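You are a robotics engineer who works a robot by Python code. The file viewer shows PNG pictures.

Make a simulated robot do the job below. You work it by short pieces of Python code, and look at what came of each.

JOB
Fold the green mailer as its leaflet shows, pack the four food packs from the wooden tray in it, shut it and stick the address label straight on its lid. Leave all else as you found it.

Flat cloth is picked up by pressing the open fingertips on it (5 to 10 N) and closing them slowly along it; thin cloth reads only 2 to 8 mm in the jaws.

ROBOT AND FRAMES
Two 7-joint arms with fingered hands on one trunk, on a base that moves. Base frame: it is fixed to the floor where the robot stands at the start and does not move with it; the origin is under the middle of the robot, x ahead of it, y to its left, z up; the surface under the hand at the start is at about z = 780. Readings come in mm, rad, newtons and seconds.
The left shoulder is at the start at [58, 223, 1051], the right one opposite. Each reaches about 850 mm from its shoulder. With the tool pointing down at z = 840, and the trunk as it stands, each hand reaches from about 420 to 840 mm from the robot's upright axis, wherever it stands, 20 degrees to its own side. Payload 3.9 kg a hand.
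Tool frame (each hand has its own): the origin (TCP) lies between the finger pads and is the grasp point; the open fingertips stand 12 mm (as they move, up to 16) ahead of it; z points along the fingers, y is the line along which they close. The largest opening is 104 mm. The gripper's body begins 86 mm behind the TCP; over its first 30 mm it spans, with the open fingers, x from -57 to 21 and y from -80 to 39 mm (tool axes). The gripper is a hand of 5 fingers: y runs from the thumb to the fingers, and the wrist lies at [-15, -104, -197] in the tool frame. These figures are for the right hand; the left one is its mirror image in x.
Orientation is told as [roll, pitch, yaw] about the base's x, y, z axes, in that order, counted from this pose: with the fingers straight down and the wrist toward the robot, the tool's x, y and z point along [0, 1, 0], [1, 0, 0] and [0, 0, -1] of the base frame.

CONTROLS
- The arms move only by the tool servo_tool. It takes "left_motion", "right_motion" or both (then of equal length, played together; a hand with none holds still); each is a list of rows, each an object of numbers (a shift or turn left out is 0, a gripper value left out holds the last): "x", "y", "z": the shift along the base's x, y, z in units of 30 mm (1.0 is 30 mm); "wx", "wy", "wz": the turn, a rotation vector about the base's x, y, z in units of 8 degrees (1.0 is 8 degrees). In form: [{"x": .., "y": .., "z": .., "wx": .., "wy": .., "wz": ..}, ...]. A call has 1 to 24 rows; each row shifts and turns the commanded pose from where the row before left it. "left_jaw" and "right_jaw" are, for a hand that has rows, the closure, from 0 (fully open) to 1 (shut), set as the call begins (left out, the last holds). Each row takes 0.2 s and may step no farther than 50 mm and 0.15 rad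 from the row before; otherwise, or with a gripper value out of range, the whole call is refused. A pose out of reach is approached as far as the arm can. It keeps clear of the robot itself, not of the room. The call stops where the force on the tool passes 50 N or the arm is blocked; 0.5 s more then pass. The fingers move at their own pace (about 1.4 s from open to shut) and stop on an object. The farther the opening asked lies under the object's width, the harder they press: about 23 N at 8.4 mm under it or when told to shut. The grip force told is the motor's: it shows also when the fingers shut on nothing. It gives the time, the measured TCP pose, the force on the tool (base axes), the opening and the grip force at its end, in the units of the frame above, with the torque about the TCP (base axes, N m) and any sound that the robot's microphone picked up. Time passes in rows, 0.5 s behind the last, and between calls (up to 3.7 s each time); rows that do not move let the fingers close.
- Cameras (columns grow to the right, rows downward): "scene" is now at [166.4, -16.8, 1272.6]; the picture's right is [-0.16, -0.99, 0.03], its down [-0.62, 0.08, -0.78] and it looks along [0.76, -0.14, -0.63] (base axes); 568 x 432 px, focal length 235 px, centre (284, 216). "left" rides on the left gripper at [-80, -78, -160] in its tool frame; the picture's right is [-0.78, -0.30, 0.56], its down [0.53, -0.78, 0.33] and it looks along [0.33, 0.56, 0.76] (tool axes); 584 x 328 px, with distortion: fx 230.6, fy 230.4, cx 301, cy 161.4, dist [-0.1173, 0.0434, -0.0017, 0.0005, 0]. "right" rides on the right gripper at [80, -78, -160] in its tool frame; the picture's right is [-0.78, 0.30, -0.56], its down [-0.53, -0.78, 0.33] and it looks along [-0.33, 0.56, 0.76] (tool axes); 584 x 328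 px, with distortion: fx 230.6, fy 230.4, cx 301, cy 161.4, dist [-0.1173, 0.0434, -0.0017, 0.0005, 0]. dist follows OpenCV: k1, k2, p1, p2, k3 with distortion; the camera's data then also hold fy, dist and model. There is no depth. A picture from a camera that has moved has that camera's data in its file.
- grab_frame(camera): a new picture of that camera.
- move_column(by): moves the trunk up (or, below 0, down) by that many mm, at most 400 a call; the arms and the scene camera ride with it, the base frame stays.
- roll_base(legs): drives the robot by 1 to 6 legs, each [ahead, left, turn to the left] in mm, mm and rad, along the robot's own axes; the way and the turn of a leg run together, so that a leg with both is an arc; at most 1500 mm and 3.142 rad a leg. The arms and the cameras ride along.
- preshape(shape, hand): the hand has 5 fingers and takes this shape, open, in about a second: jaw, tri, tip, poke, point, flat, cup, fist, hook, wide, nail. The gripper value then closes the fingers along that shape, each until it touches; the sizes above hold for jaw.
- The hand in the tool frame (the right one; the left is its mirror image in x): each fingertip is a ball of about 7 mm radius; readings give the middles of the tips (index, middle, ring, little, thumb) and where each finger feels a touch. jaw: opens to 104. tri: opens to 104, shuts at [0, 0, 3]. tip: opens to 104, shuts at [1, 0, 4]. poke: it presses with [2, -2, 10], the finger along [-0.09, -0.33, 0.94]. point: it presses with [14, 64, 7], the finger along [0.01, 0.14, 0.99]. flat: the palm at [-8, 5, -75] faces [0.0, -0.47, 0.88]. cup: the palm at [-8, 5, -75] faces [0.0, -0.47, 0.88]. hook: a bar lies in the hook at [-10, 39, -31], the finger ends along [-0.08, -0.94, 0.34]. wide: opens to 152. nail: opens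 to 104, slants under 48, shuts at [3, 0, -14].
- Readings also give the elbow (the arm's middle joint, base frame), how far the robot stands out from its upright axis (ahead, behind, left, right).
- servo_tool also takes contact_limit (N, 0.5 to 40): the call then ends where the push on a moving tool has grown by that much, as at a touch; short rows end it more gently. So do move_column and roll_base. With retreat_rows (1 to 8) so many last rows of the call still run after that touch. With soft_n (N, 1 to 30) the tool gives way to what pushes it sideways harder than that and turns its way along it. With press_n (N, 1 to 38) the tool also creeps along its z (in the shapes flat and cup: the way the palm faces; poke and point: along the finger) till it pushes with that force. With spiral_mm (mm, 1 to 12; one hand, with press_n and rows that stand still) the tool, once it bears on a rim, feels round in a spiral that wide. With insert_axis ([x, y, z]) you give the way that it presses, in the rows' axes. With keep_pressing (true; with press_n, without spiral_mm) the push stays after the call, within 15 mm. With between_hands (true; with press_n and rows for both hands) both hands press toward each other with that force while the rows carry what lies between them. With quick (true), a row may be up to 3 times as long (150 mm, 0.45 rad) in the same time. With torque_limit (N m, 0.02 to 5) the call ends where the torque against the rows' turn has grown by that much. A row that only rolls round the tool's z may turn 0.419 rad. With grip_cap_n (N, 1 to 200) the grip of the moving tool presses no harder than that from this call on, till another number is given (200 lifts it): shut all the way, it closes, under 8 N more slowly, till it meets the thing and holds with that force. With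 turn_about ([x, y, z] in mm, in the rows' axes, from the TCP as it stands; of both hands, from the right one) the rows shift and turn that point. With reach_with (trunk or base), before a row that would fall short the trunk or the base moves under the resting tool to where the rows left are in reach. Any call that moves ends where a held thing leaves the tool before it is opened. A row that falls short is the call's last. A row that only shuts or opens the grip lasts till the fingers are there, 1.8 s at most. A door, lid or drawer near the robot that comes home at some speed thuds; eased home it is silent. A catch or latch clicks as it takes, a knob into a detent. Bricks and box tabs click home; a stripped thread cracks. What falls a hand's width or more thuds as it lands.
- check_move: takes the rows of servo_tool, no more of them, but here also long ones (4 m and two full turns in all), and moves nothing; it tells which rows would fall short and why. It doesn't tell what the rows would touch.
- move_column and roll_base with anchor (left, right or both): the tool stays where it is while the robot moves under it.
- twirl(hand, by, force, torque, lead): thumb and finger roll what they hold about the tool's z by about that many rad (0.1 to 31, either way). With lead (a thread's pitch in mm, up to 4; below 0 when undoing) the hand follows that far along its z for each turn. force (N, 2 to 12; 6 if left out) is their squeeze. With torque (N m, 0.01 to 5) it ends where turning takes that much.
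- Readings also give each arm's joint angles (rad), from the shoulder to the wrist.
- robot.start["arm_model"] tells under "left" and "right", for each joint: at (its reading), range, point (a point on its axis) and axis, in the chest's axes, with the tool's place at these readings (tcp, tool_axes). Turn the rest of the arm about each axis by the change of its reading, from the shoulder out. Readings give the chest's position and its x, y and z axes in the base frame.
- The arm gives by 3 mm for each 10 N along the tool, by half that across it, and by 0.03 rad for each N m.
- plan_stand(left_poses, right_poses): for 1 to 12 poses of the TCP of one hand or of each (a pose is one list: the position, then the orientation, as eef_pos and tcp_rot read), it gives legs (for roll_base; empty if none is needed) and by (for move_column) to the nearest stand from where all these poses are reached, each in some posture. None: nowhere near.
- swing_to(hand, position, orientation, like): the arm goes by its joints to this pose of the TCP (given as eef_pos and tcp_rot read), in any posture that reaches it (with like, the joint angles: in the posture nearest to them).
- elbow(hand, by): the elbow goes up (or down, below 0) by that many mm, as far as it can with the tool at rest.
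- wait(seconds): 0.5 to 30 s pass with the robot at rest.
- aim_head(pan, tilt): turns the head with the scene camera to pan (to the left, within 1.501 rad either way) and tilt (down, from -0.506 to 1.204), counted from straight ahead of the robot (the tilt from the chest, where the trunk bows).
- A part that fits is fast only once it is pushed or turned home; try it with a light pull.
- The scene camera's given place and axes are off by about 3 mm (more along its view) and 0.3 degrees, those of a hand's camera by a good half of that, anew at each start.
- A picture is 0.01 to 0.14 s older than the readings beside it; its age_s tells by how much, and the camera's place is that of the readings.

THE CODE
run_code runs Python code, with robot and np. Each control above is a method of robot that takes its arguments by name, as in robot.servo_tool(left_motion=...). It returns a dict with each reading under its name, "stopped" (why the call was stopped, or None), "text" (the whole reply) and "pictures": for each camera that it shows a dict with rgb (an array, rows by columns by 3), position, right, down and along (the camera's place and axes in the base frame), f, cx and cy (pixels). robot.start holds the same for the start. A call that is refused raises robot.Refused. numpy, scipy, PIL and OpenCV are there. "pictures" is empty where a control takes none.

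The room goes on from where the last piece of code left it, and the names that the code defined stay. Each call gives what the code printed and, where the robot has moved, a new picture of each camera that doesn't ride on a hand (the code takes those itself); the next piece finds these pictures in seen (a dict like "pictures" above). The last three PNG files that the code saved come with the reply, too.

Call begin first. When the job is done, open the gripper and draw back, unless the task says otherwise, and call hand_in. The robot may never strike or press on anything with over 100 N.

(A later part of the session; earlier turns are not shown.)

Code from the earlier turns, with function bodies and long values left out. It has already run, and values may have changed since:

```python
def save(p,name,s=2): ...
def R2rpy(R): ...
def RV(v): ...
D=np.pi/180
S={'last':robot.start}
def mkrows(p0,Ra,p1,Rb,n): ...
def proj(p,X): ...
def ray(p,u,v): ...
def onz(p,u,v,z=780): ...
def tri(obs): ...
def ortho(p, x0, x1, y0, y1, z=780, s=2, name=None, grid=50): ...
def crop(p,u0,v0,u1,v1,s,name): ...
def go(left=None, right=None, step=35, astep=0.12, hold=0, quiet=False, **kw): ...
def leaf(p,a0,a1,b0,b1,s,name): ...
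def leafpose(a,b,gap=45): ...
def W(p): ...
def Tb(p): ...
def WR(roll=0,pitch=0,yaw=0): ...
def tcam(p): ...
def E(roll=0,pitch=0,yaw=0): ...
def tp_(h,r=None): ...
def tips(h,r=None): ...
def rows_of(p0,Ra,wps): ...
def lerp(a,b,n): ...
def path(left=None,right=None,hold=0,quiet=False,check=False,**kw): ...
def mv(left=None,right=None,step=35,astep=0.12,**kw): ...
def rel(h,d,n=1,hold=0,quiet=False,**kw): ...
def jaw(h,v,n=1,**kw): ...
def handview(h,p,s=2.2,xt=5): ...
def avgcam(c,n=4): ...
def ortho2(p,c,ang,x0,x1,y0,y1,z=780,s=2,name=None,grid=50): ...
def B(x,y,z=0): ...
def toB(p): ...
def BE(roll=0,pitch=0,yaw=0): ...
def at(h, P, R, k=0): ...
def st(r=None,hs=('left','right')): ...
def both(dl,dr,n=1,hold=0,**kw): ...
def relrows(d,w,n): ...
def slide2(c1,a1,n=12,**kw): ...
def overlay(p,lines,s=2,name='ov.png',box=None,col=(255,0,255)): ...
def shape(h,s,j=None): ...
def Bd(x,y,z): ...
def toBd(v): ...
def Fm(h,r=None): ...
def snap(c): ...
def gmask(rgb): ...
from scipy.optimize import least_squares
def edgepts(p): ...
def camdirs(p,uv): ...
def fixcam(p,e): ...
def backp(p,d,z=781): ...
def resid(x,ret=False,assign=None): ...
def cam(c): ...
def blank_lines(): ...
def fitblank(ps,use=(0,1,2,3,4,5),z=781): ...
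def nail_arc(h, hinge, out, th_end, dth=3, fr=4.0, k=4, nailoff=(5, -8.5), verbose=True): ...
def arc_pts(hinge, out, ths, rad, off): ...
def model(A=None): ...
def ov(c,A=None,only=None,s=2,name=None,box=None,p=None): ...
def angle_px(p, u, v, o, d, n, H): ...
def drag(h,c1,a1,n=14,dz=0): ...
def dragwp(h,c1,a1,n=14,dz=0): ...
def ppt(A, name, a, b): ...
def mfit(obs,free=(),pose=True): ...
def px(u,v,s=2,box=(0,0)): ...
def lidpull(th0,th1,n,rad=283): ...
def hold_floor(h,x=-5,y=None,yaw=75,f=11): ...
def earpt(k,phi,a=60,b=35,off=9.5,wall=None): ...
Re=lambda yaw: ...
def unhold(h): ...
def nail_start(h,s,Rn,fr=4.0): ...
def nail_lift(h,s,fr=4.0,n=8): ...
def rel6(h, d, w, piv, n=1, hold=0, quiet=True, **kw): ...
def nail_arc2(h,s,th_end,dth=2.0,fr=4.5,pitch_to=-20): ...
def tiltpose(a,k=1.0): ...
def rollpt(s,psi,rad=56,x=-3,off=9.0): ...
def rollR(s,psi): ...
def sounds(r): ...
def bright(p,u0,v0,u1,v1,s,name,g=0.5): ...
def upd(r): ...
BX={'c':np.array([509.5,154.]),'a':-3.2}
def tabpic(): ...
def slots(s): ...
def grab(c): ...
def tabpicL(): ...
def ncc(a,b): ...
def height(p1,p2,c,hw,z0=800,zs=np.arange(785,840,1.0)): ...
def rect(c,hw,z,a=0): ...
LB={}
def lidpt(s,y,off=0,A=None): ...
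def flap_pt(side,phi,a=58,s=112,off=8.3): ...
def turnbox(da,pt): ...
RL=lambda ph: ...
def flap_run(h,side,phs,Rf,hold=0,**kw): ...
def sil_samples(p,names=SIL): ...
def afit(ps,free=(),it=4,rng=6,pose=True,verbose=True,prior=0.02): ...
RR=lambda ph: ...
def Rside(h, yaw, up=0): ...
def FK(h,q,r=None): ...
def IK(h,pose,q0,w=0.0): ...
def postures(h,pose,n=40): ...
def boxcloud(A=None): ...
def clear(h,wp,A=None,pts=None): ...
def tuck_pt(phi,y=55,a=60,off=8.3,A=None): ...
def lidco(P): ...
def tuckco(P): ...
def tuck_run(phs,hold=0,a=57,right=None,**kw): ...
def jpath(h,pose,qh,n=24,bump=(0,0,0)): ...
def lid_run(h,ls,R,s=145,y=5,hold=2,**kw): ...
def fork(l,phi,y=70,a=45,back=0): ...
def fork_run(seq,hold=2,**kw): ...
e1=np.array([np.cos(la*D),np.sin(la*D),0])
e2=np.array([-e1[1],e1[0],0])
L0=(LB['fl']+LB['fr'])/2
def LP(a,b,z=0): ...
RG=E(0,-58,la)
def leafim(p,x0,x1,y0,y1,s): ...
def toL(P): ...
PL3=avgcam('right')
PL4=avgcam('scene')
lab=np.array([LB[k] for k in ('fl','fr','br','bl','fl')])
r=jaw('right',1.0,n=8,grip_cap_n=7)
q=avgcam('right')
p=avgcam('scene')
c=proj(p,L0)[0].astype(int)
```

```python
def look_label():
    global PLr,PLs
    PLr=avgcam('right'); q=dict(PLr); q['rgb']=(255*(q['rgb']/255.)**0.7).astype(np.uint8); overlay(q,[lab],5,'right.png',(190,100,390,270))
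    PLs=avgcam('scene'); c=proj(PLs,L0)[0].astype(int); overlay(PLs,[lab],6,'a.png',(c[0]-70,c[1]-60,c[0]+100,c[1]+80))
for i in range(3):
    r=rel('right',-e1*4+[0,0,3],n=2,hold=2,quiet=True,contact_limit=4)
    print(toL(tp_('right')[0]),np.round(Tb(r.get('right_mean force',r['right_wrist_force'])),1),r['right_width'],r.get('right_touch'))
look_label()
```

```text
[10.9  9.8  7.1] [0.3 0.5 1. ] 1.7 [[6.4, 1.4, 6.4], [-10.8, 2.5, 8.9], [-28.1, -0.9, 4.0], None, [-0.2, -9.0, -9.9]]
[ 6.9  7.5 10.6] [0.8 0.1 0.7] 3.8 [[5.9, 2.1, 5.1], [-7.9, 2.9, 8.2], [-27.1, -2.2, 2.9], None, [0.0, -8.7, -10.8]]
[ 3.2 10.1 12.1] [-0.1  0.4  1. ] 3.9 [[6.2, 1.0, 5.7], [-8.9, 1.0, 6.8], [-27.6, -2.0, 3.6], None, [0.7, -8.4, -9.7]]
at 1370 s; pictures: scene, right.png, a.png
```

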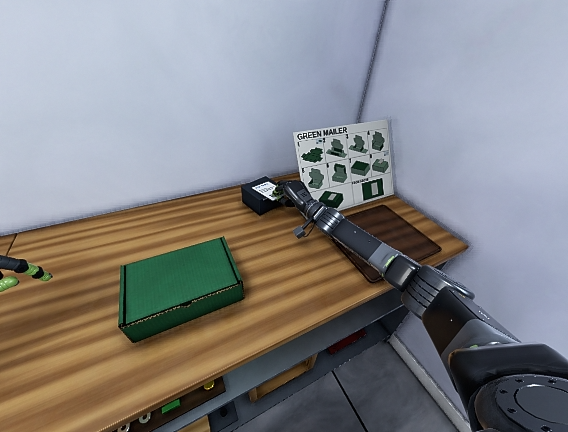

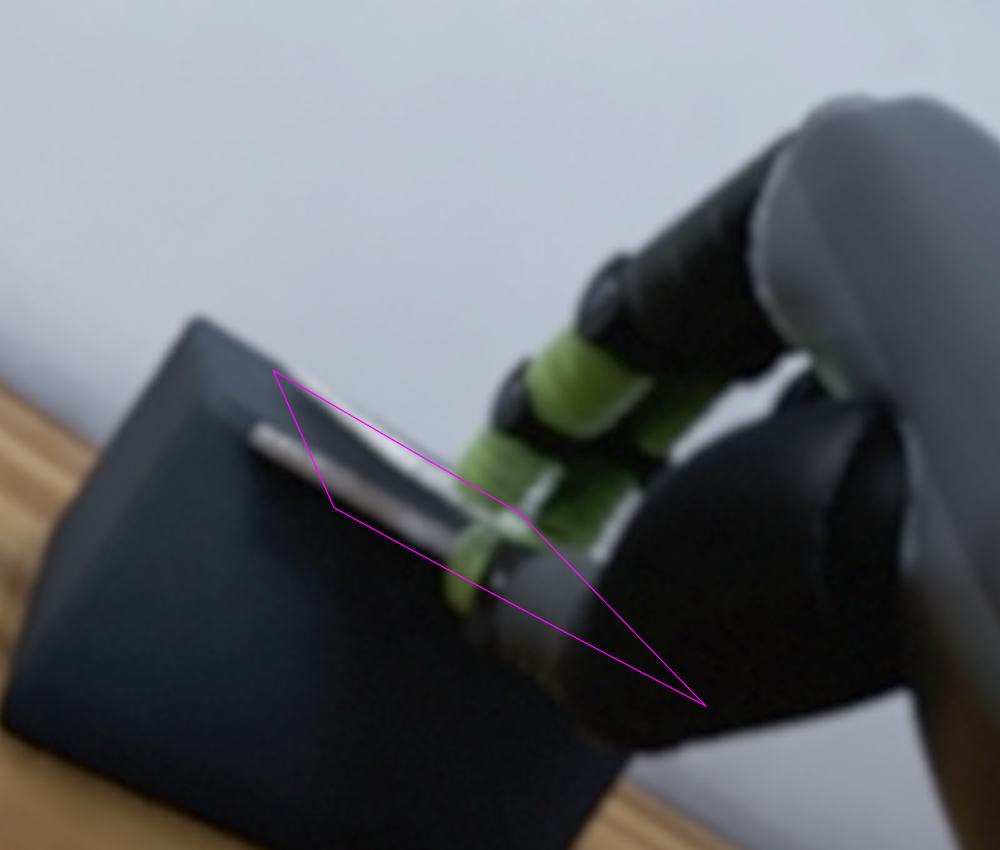

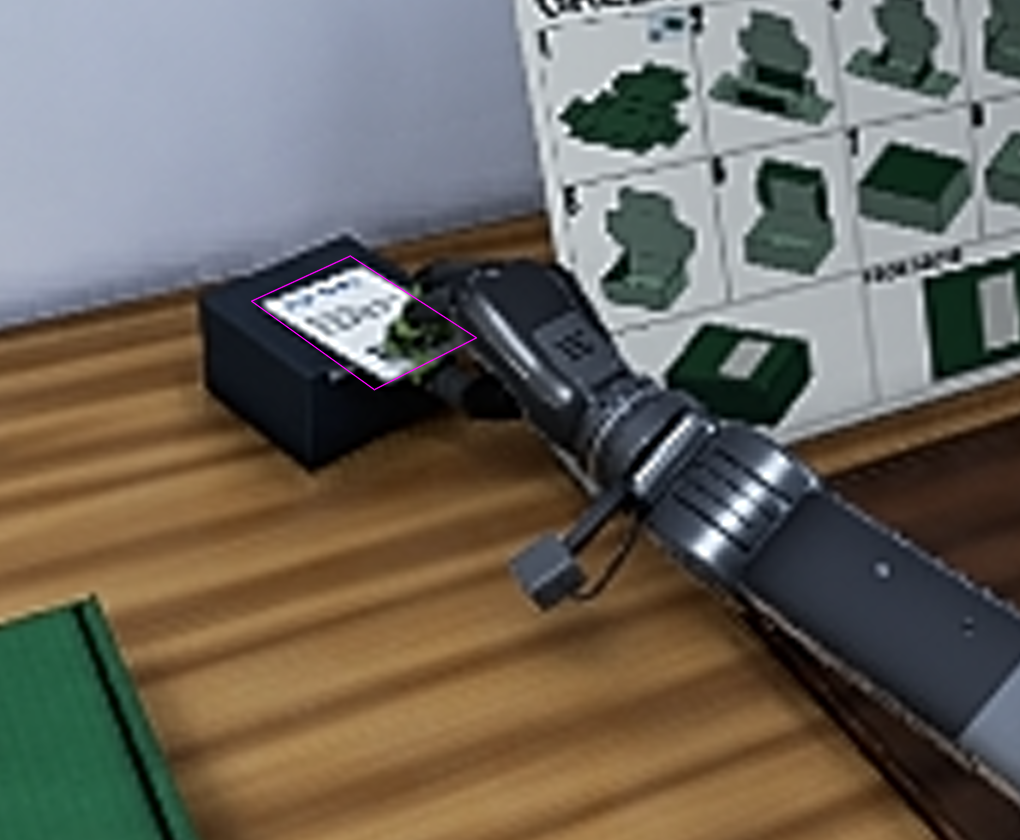

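```python
for i in range(6):
    r=rel('right',[0,0,13],n=3,hold=2,quiet=True)
    print(toL(tp_('right')[0]),np.round(Tb(r.get('right_mean force',r['right_wrist_force'])),1),r['right_width'],r.get('right_touch'))
    if r['stopped'] or not r.get('right_touch'): break
look_label()
```

```text
[ 3.4  9.2 26.3] [0.2 0.2 0.4] 2.9 [[6.3, 0.0, 5.2], [-9.7, -1.3, 5.4], [-26.6, -3.5, 0.8], None, [-1.6, -3.2, 0.4]]
[ 2.   9.5 38. ] [0.1 0.1 0. ] 2.9 [[6.0, -0.5, 4.8], [-9.8, -2.2, 3.8], [-27.2, -4.2, 0.8], None, [-0.9, -1.9, -0.4]]
[ 3.3  9.4 52.5] [ 0.1 -0.1 -0.2] 1.6 [[5.7, -0.1, 3.1], [-8.4, -2.1, 3.1], [-26.7, -5.0, -0.6], None, [-0.9, -2.1, 1.1]]
[ 3.5  9.7 64.2] [-0.6 -0.   0.4] 1.2 [[5.9, -0.1, 3.2], [-9.7, -2.1, 2.2], [-26.9, -5.5, -0.3], None, [-0.5, -1.7, 2.1]]
[ 3.2  8.8 78.2] [ 0.   0.3 -0.1] 1.2 [[6.0, -0.7, 2.5], [-8.9, -2.3, 2.0], [-26.7, -5.0, -0.7], None, [-1.1, -1.6, 2.2]]
[ 3.1  9.6 91.8] [0.  0.  0.2] 1.6 [[6.0, 0.1, 2.4], [-9.3, -1.8, 1.6], [-27.5, -5.4, -1.0], None, [-1.0, -2.7, 2.0]]
at 1377 s; pictures: scene, right.png, a.png
```

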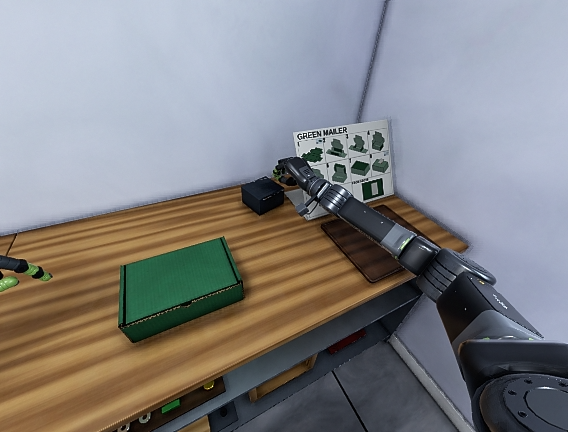

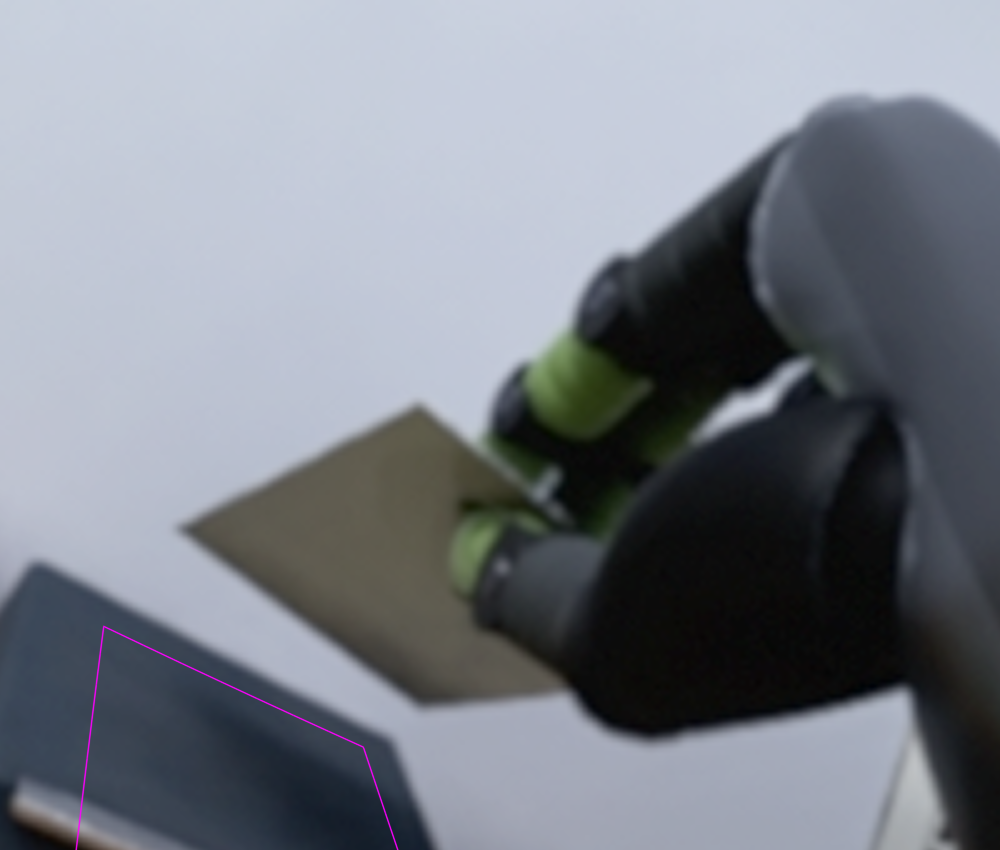

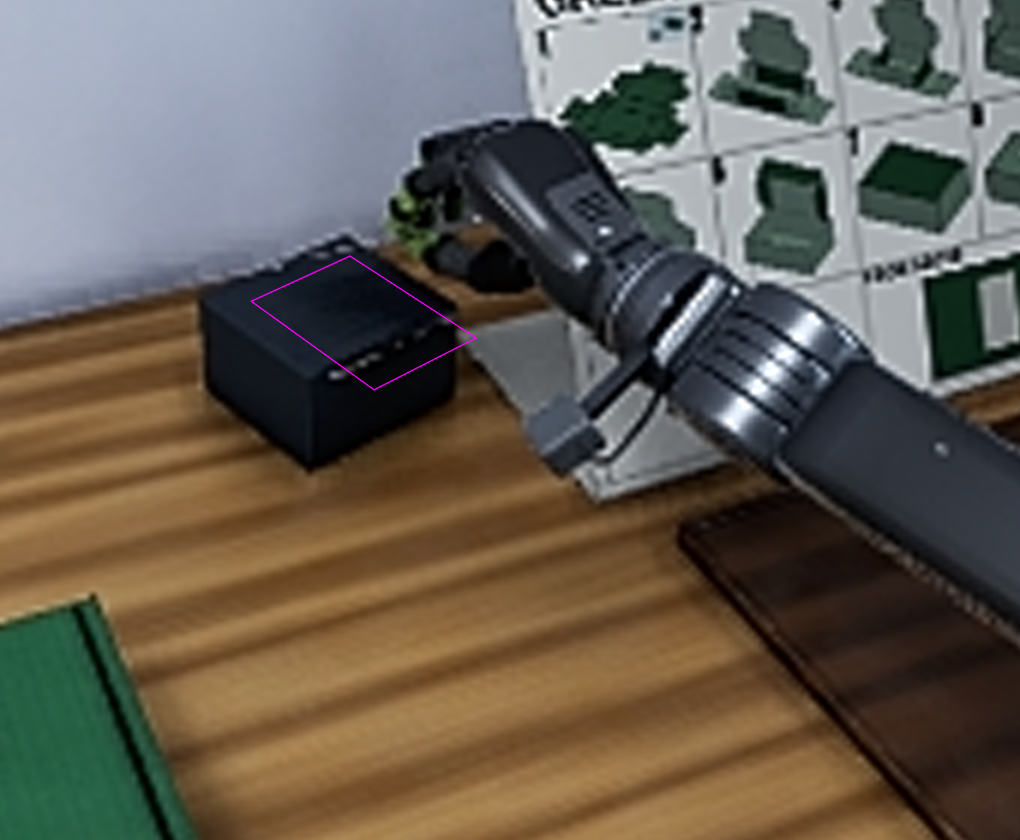

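```python
upd(robot.aim_head(pan=0,tilt=0.7))
wp=[([660,-130,975],E(0,-58,14)),([570,20,975],BE(0,-58,8)),(B(-30,-10,185),BE(0,-58,0)),(B(-30,-10,140),BE(0,-58,0)),(B(-42,-10,100),BE(0,-52,0)),(B(-85,-10,100),BE(0,-52,0))]
path(right=wp,check=True)
q=np.array(S['last']['right_joint angles'])
for t in wp:
    q,e=IK('right',t,q); P=FK('right',q)[2]; print(np.round(q,2),round(e,3),np.round(P[3]),np.round(P[5]))
print(S['last']['stands out'])
```

```text
every row is in reach
right fingertips at the last pose, as now bent (base frame): [[494.0, -48.0, 881.0], [486.0, -62.0, 881.0], [476.0, -76.0, 880.0], [461.0, -87.0, 889.0], [484.0, -50.0, 872.0]]
[ 0.56  0.86 -0.4   1.79  0.18 -0.26  0.77] 0.0 [ 173. -306.  920.] [ 448. -199.  991.]
[ 0.39  0.44 -0.45  2.23 -0.33 -0.81  0.74] 0.0 [ 163. -193.  824.] [351. -24. 991.]
[ 0.33 -0.02 -0.81  2.15 -0.97 -1.05  0.76] 0.0 [150. -41. 792.] [296. 146. 981.]
[ 0.26  0.03 -0.82  2.07 -1.08 -0.98  0.92] 0.0 [129. -58. 786.] [296. 146. 936.]
[ 0.21  0.04 -0.83  2.06 -1.04 -1.01  0.91] 0.0 [111. -60. 783.] [287. 146. 919.]
[ 0.11  0.06 -0.9   2.16 -1.13 -1.04  0.91] 0.0 [ 78. -66. 780.] [244. 147. 919.]
[742.0, 404.0, 583.0, 536.0]
at 1378 s; pictures: scene
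```

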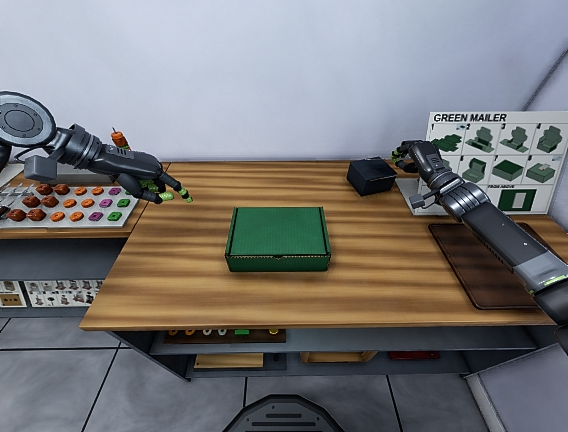

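```python
for t in wp[:3]:
    r=mv(right=t,step=15,astep=0.06,quiet=True)
    if r['stopped']: break
r=mv(left=at('left',B(40,190,150),BE(0,-10,-75)),hold=2,quiet=True)
st(r); print(r['right_joint angles'],Tb(r['right_elbow']))
PS={c:avgcam(c) for c in ('scene','left','right')}
save(PS['left'],'left.png'); crop(PS['right'],190,100,390,270,5,'right.png')
c=proj(PS['scene'],B(10,-20,160))[0].astype(int); bs=(c[0]-60,c[1]-50,c[0]+60,c[1]+70); crop(PS['scene'],*bs,8,'a.png')
```

```text
L [588.8 419.  919.7] rpy [  0.  -10.4 -75.6] F [ 0. -0. -0.] w 0.0 gf 0.1
R [518.3 159.  965. ] rpy [ -0.2 -57.9  -0.6] F [-0.1  0.1  0.2] w 0.5 gf 6.8
   right_touch : [[6.6, 0.5, 3.4], [-11.4, -1.8, 1.6], None, None, [-0.2, -2.5, 1.6]]
[0.475, 0.086, -0.929, 2.15, -0.93, -1.222, 0.866] [190.922 -77.692 805.7  ]
at 1388 s; pictures: scene, left.png, right.png, a.png
```

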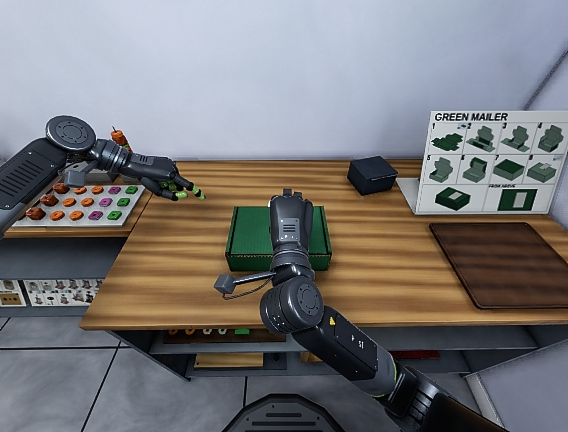

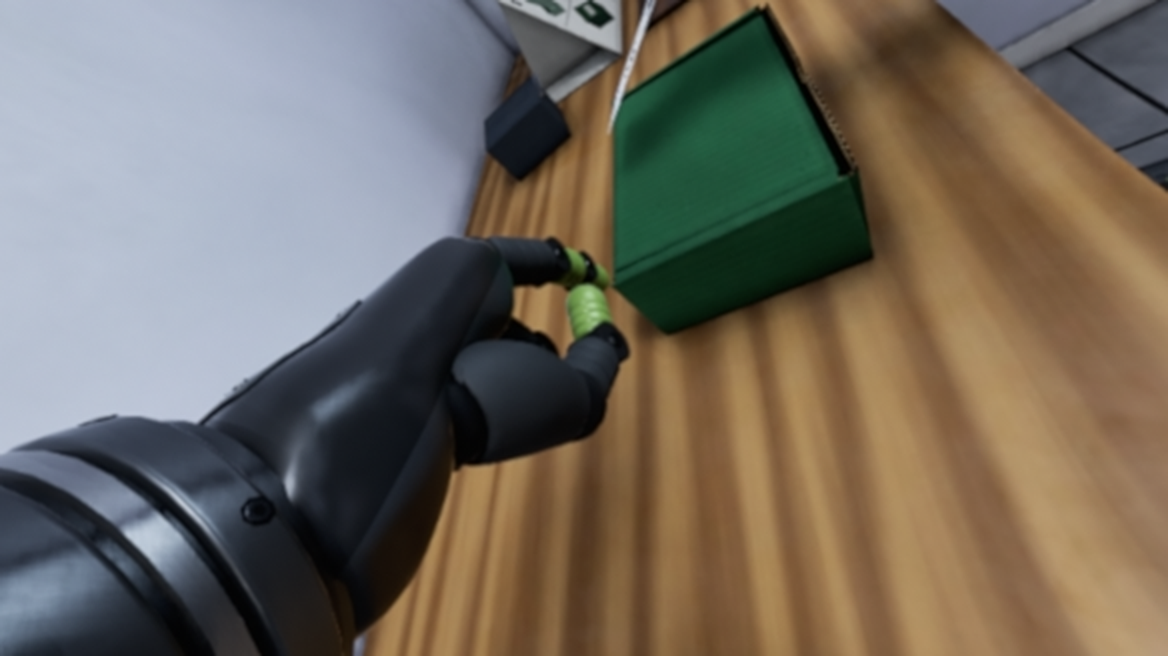

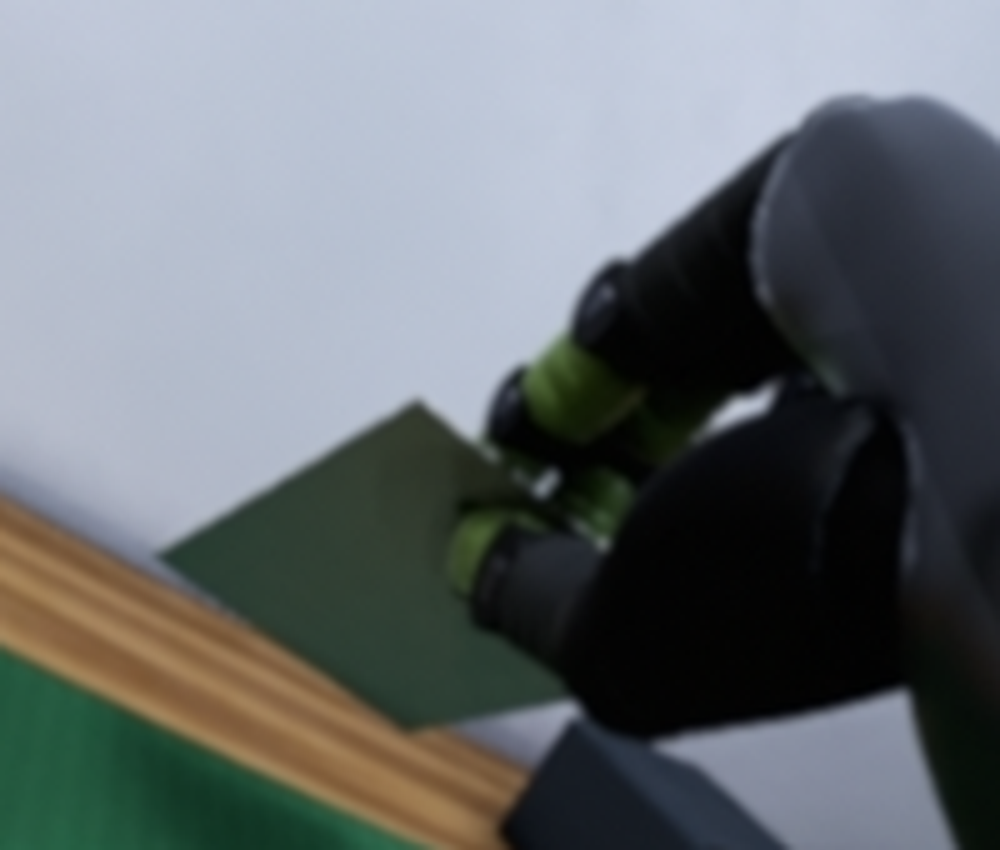

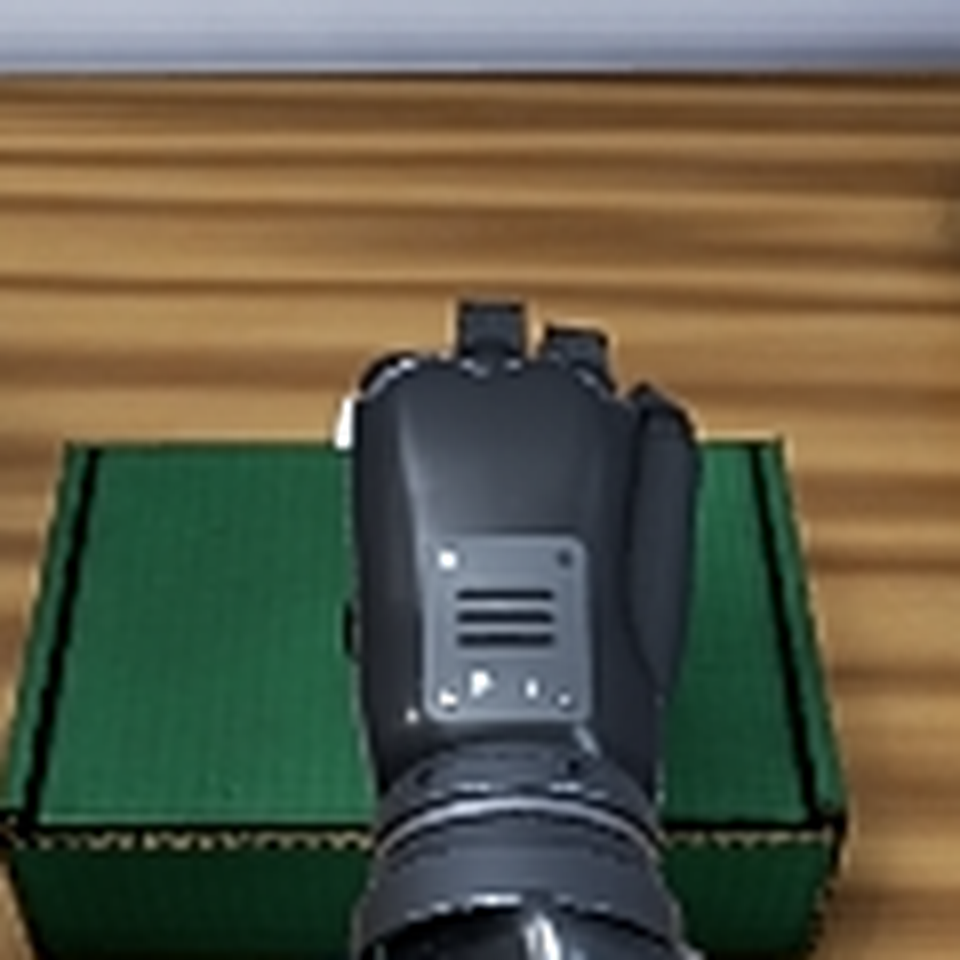

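```python
LW,LL=78.,116.
LC=dict(nl=(0,LW/2),nr=(0,-LW/2),fl=(LL,LW/2),fr=(LL,-LW/2))
def labfit(obs,tool,x0=None,edges=(),w=0.7):
    # label frame: a along, b left, n up; pose in tool frame
    pT,RTl=tool; R0=np.c_[[0,0,1.],[1.,0,0],[0,1.,0]]
    def pose(x): return pT+RTl@x[:3],RTl@RV(x[3:])@R0
    def res(x):
        o,R=pose(x); out=[]
        for p,u,v,k in obs: out+=list(proj(p,o+R@np.r_[LC[k],0])[0]-[u,v])
        for p,u,v,k1,k2 in edges:
            P=np.linspace(o+R@np.r_[LC[k1],0],o+R@np.r_[LC[k2],0],30); uv=proj(p,P); i=min(np.argmin(np.linalg.norm(uv-[u,v],axis=1)),28)
            d=uv[i+1]-uv[i]; d/=np.linalg.norm(d); e=np.array([u,v])-uv[i]; out.append(d[0]*e[1]-d[1]*e[0])
        out.append(w*((pT+RTl@[0,-1.3,2]-o)@R[:,2]))
        return np.r_[out,0.01*x[3:]]
    s=least_squares(res,np.array([-10,-2,-13,0,0,0.]) if x0 is None else x0); o,R=pose(s.x)
    pin=R.T@(pT+RTl@[0,-1.3,2]-o)
    print('x',np.round(s.x[:3],1),np.round(s.x[3:]/D,1),'pinch at',np.round(pin,1),'res',np.round(s.fun[:-3],1))
    return s.x,o,R
def toolof(p,h='right'):
    return None
b=(190,100)
pt_old=(LP(3.1,9.6,91.8),E(-0.2,-58.1,16.3))
x1,o,R=labfit([(PLr,*px(420,402,5,b),'nl'),(PLr,*px(178,528,5,b),'fl'),(PLr,*px(422,706,5,b),'fr')],pt_old,edges=[(PLr,*px(555,690,5,b),'fr','nr'),(PLr,*px(540,500,5,b),'nl','nr')])
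x2,o,R=labfit([(PS['right'],*px(417,398,5,b),'nl'),(PS['right'],*px(153,555,5,b),'fl'),(PS['right'],*px(410,730,5,b),'fr')],tp_('right'),edges=[(PS['right'],*px(560,700,5,b),'fr','nr'),(PS['right'],*px(550,515,5,b),'nl','nr')])
for k in LC: print(k,np.round(toB(o+R@np.r_[LC[k],0]),1))
Lr=np.array([o+R@np.r_[LC[k],0] for k in ('nl','fl','fr','nr','nl')])
overlay(PS['left'],[Lr],6,'left.png',(250,0,400,100)); overlay(PS['scene'],[Lr],8,'a.png',bs)
```

```text
x [-10.5  -1.8  -6.4] [0.7 1.6 7. ] pinch at [ 8.7 10.2 -0.7] res [-0.   0.  -0.5 -0.2  0.5 -0.1 -0.4 -0.1 -0.5]
x [-9.6 -1.  -8.7] [4.  1.7 6.2] pinch at [11.1  9.3 -0.6] res [-0.6  0.6 -0.2 -0.4  0.  -0.  -0.6  0.9 -0.4]
nl [-36.6  19.4 192.9]
nr [-39.6 -58.2 184.8]
fl [ 57.2  22.8 124.8]
fr [ 54.2 -54.7 116.7]
at 1388 s; pictures: left.png, a.png
```

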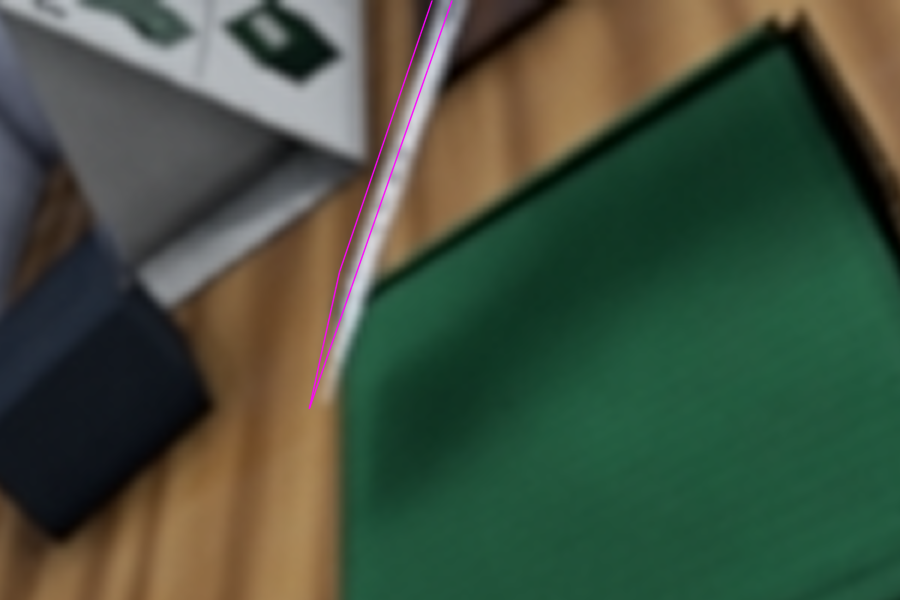

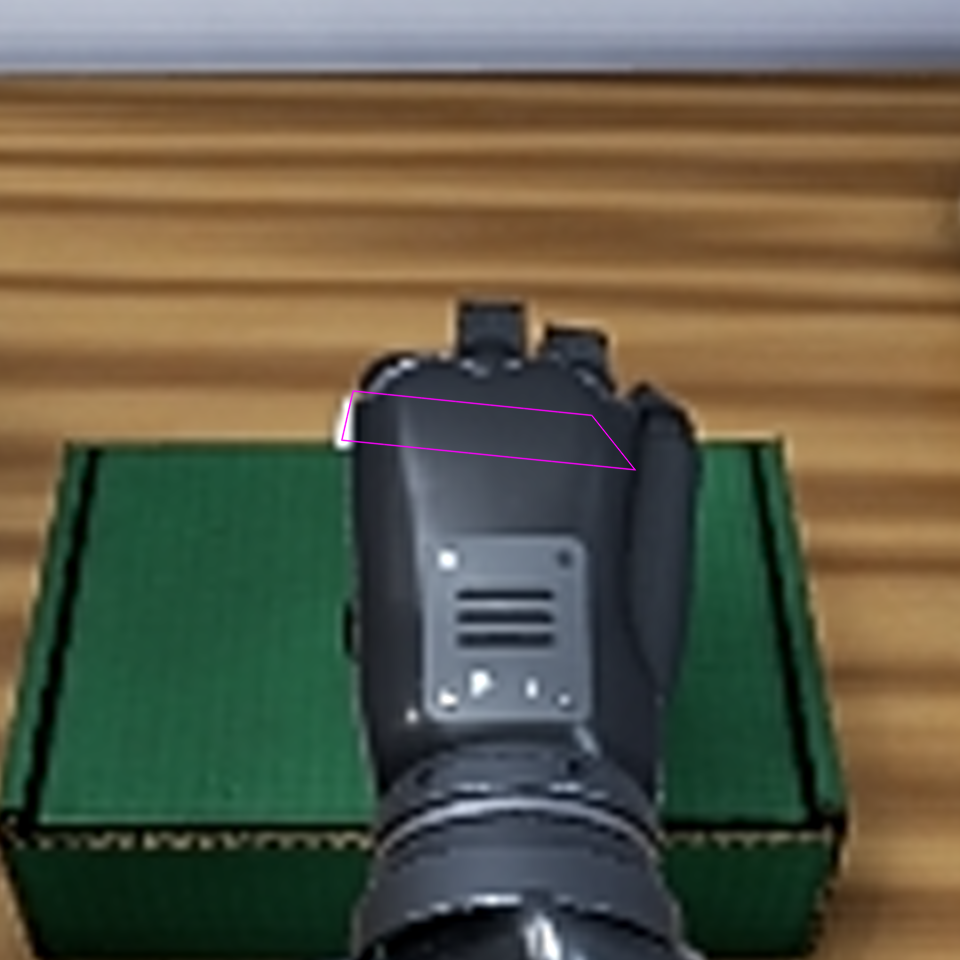

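```python
R0L=np.c_[[0,0,1.],[1.,0,0],[0,1.,0]]
def tool_for(x,far,t,yaw=0):
    # TCP pose that puts the middle of the label's far edge at box point 'far', label tilted nose down by t
    Rl=RV([0,0,(BX['a']+yaw)*D])@RV([0,t*D,0]); Rt=Rl@(RV(x[3:])@R0L).T
    o=B(*far)-Rl@[LL,0,0]; return o-Rt@x[:3],Rt
tg=tool_for(x2,(58,-20,105),33); print(np.round(toB(tg[0]),1),np.round(R2rpy(tg[1])/D,1))
r=mv(right=tg,step=5,astep=0.03,hold=1)
r=mv(left=at('left',B(72,85,215),BE(0,0,-88)),hold=2,step=20)
PS={c:avgcam(c) for c in ('scene','left','right')}
def labcorners(x):
    pT,Rt=tp_('right'); o=pT+Rt@x[:3]; R=Rt@RV(x[3:])@R0L; return np.array([o+R@np.r_[LC[k],0] for k in ('nl','fl','fr','nr','nl')])
Lr=labcorners(x2)
c=proj(PS['left'],Lr.mean(0))[0].astype(int); bl=(c[0]-70,max(0,c[1]-70),c[0]+70,max(0,c[1]-70)+140); print(bl)
overlay(PS['left'],[Lr],7,'left.png',bl); overlay(PS['right'],[Lr],5,'right.png',(190,100,390,270))
```

```text
[-31.5 -10.6 163.8] [-12.6 -60.3  12.1]
R [517.4 159.6 943.8] rpy [-11.8 -60.2  11.5] F [ 0.4 -0.  -0.6] w 0.5 gf 7.5
   right_touch : [[6.8, -1.2, 2.8], [-9.7, -2.0, 2.2], None, None, [-0.5, -2.7, 2.5]]
L [633.5 316.3 992.5] rpy [  0.    0.3 -88.3] F [-0.1  0.2 -0.2] w 0.0 gf 0.0
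   right_touch : [[7.5, -1.8, 4.0], [-9.1, -1.9, 1.6], [-27.3, -3.8, -0.7], None, [-1.1, -2.8, 2.7]]
(np.int64(280), np.int64(6), np.int64(420), np.int64(146))
at 1391 s; pictures: scene, left.png, right.png
```

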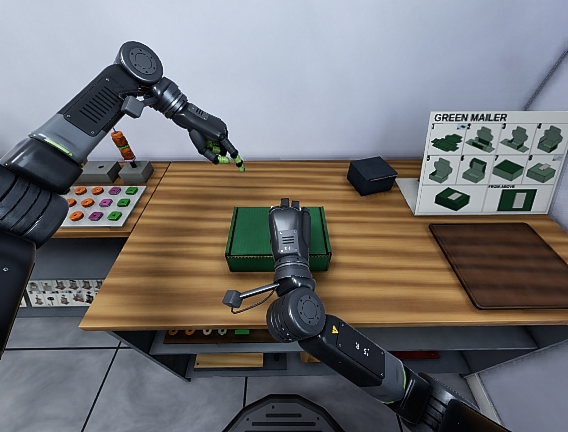

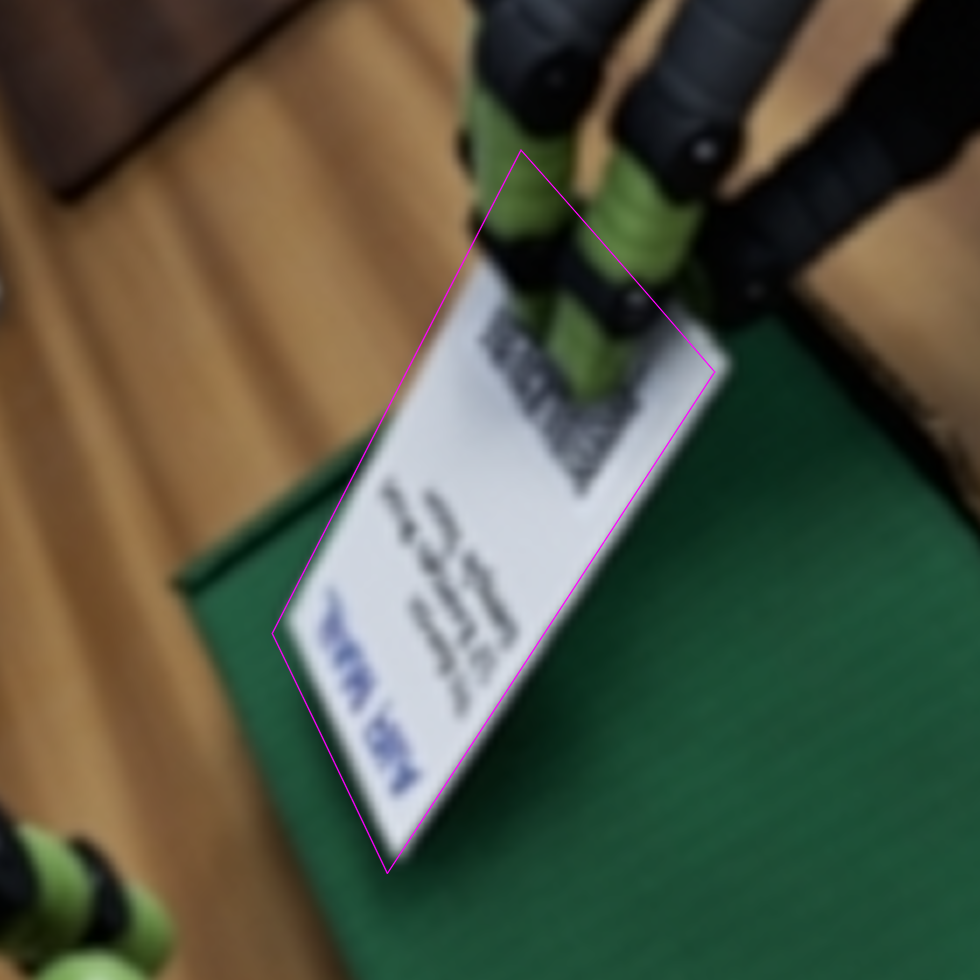

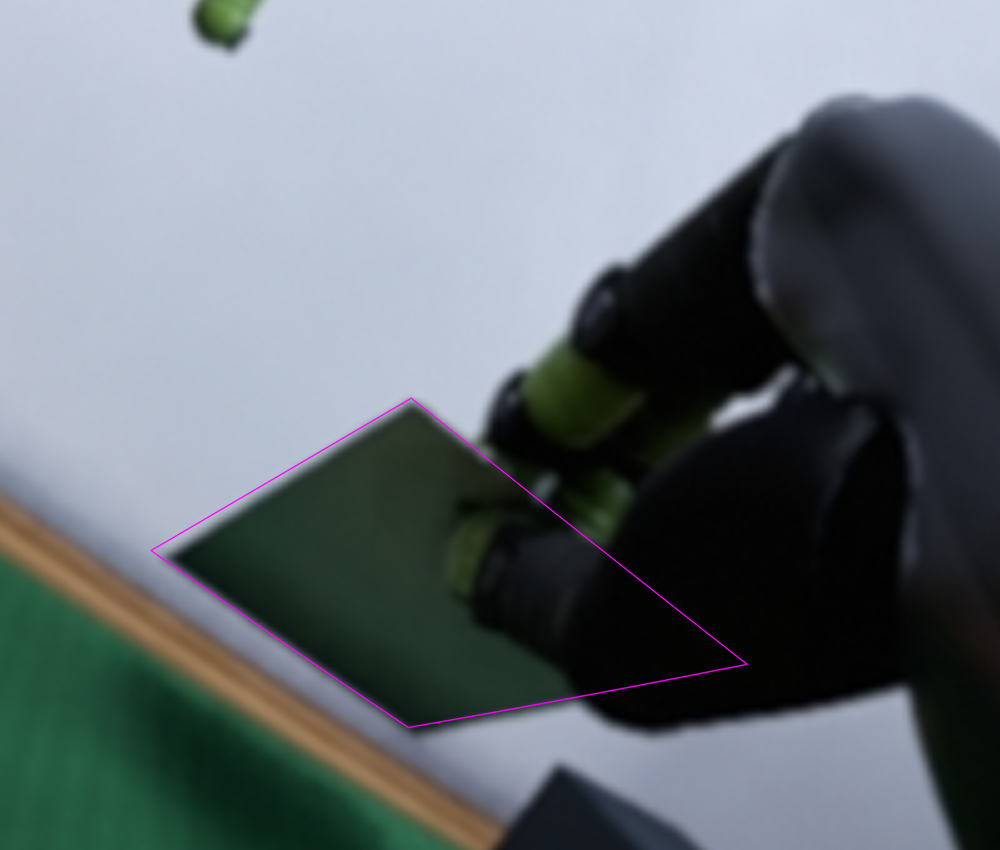

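```python
pl,pr=PS['left'],PS['right']; bL=bl[:2]
obs=[(pr,*px(415,400,5,b),'nl'),(pr,*px(163,557,5,b),'fl'),(pr,*px(417,735,5,b),'fr'),
     (pl,*px(733,366,7,bL),'nl'),(pl,*px(399,866,7,bL),'fl'),(pl,*px(283,627,7,bL),'fr')]
x3,o,R=labfit(obs,tp_('right'),x2,edges=[(pr,*px(570,702,5,b),'fr','nr'),(pl,*px(478,262,7,bL),'fr','nr')],w=0.2)
for k in LC: print(k,np.round(toB(o+R@np.r_[LC[k],0]),1))
for k,a,c in (('nl',(415,400),(733,366)),('fl',(163,557),(399,866)),('fr',(417,735),(283,627))):
    X,res=tri([(pr,*px(*a,5,b)),(pl,*px(*c,7,bL))]); print(k,np.round(toB(X),1),res)
ortho(pl,440,660,20,320,z=859,s=3.5,name='a.png')
```

```text
x [ -9.2  -2.6 -11.7] [3.8 0.9 6.5] pinch at [13.7  9.1  1.2] res [-0.6 -0.1 -1.5 -0.4 -0.3 -0.2 -0.3 -0.5 -0.7 -0.6 -0.2 -1.1 -0.8  0.7  0.2]
nl [-41.6  20.7 168.5]
nr [-42.7 -57.3 168.1]
fl [ 55.7  19.7 105.4]
fr [ 54.7 -58.3 105.1]
nl [-41.7  20.7 168.4] [array([-0.7,  0.1]), array([-0.2, -0.5])]
fl [ 55.5  19.3 105.2] [array([-1.3,  0. ]), array([-0.5, -0.9])]
fr [ 55.3 -58.3 104.2] [array([-0.8,  0.1]), array([-0.2, -0.6])]
at 1391 s; pictures: a.png
```

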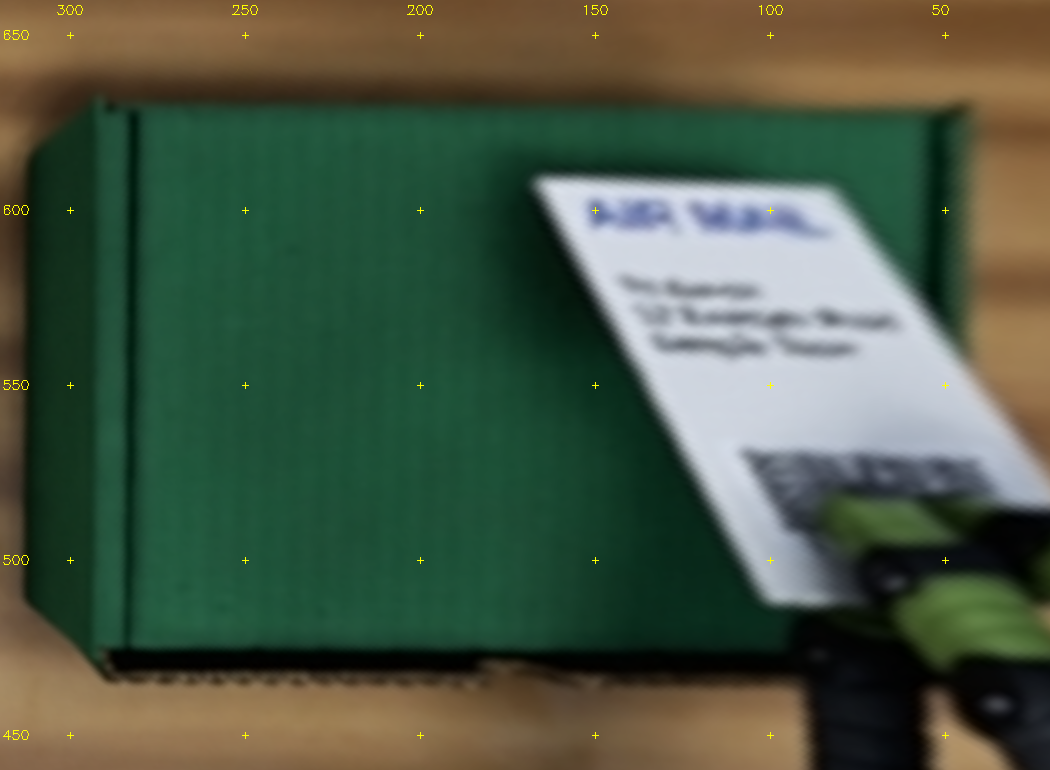

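```python
tg=tool_for(x3,(59.5,-20,84),33); print(np.round(toB(tg[0]),1),np.round(R2rpy(tg[1])/D,1))
r=mv(right=tg,step=4,astep=0.02,hold=2)
r=mv(left=at('left',B(72,75,170),BE(0,0,-88)),hold=2,step=20,quiet=True)
def look2():
    global pl,pr,bl
    pl,pr=avgcam('left'),avgcam('right'); Lr=labcorners(x3)
    c=proj(pl,Lr.mean(0))[0].astype(int); bl=(c[0]-80,max(0,c[1]-80),c[0]+80,max(0,c[1]-80)+160)
    T=np.array([B(x,y,79.3) for x,y in ((-56.5,19),(59.5,19),(59.5,-59),(-56.5,-59),(-56.5,19))])
    overlay(pl,[Lr,T],6,'left.png',bl); overlay(pr,[Lr,T],5,'right.png',(190,100,390,270)); print(bl,np.round([toB(q) for q in Lr[:4]],1))
look2(); print(Tb(r['right_elbow']))
```

```text
[-26.7 -10.8 142.8] [-12.2 -60.1  12.6]
R [521.6 157.4 922.9] rpy [-12.8 -60.   12.7] F [ 0.3 -0.1  0.6] w 0.1 gf 6.8
   right_touch : [[6.0, -1.5, 4.5], [-8.8, -2.6, 3.1], [-26.7, -4.6, -1.3], None, [-1.9, -1.6, 3.1]]
(np.int64(265), 0, np.int64(425), 160) [[-37.9  18.4 147.7]
 [ 59.4  17.8  84.5]
 [ 59.2 -60.2  84.8]
 [-38.1 -59.6 148. ]]
[ 174.039 -109.397  805.   ]
at 1394 s; pictures: scene, left.png, right.png
```

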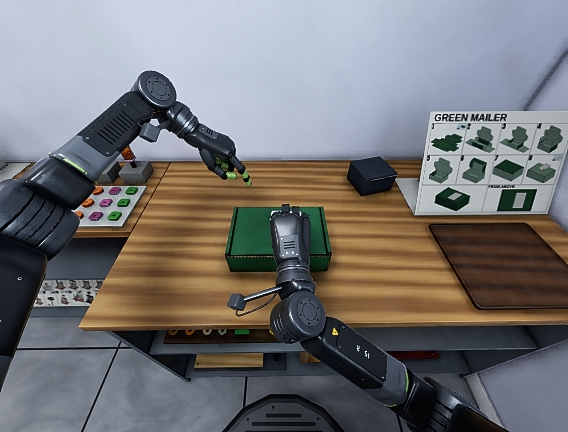

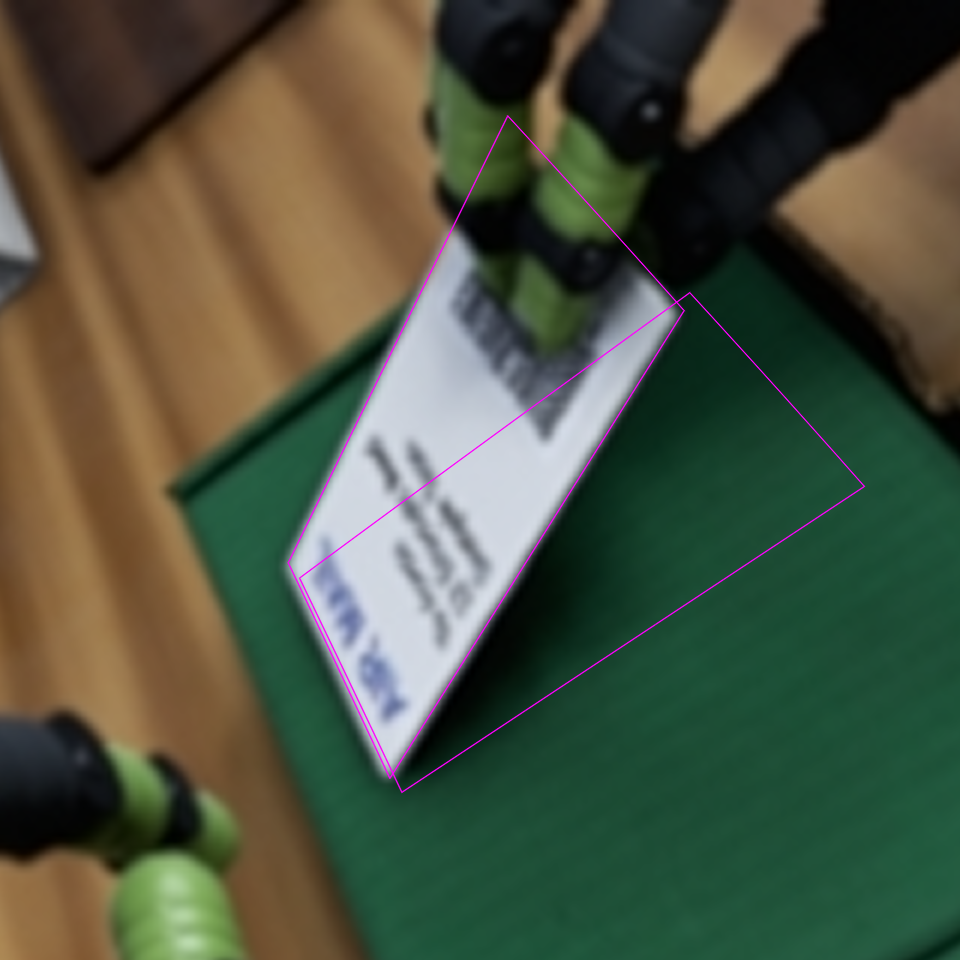

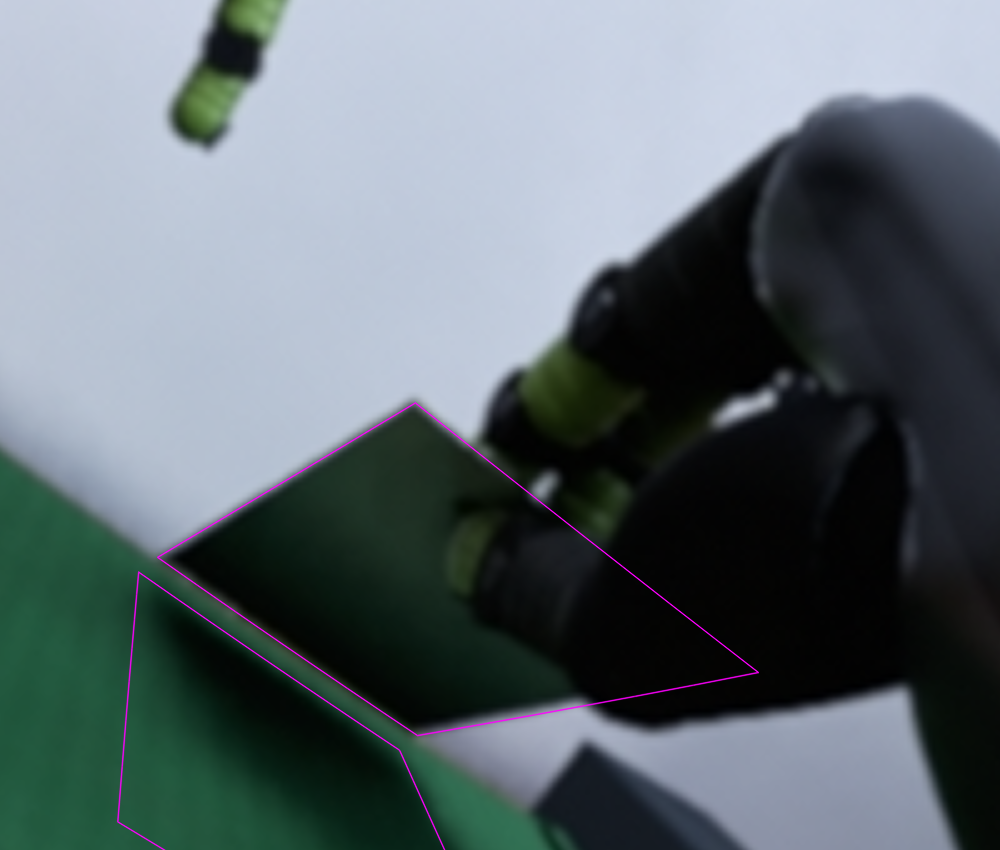

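```python
Rt0=tool_for(x3,(59.5,-20,79.3),33)[1]
def arc_pose(t,dp=0,dy=0):
    P=B(59.5-102.3*np.cos(t*D),-20+9.1+dy,79.3+102.3*np.sin(t*D)); Rt=RV([0,dp*D,0])@Rt0
    return P-Rt@np.array([0,-2.3,2]),Rt
print(arc_pose(33)[0]-tool_for(x3,(59.5,-20,79.3),33)[0])
r=mv(right=arc_pose(33),step=1.5,hold=1)
r=path(right=[arc_pose(t) for t in np.arange(32,21.9,-1)],hold=2,contact_limit=2.5)
x3b=x3.copy(); x3=x3+np.r_[0,0,0,-11*D,0,0]
look2()
```

```text
[-0.184  0.146 -0.113]
R [521.2 158.2 918.7] rpy [-12.9 -60.1  13.3] F [1.1 0.3 0.3] w 0.1 gf 7.2
   right_touch : [[6.8, -1.0, 4.0], [-10.3, -2.0, 3.1], [-27.3, -4.4, -0.5], None, [-0.6, -2.1, 3.3]]
R [511.9 158.4 900.1] rpy [-12.  -60.1  12.6] F [-0.5  0.1 -0.1] w 0.1 gf 7.0
   right_touch : [[6.7, -1.0, 5.0], [-10.4, -1.5, 3.9], [-26.8, -5.3, -0.1], None, [-0.7, -2.1, 1.9]]
(np.int64(274), 0, np.int64(434), 160) [[-48.   19.2 124.7]
 [ 59.5  20.9  81.2]
 [ 60.6 -57.1  80.7]
 [-47.  -58.8 124.3]]
at 1398 s; pictures: scene, left.png, right.png
```

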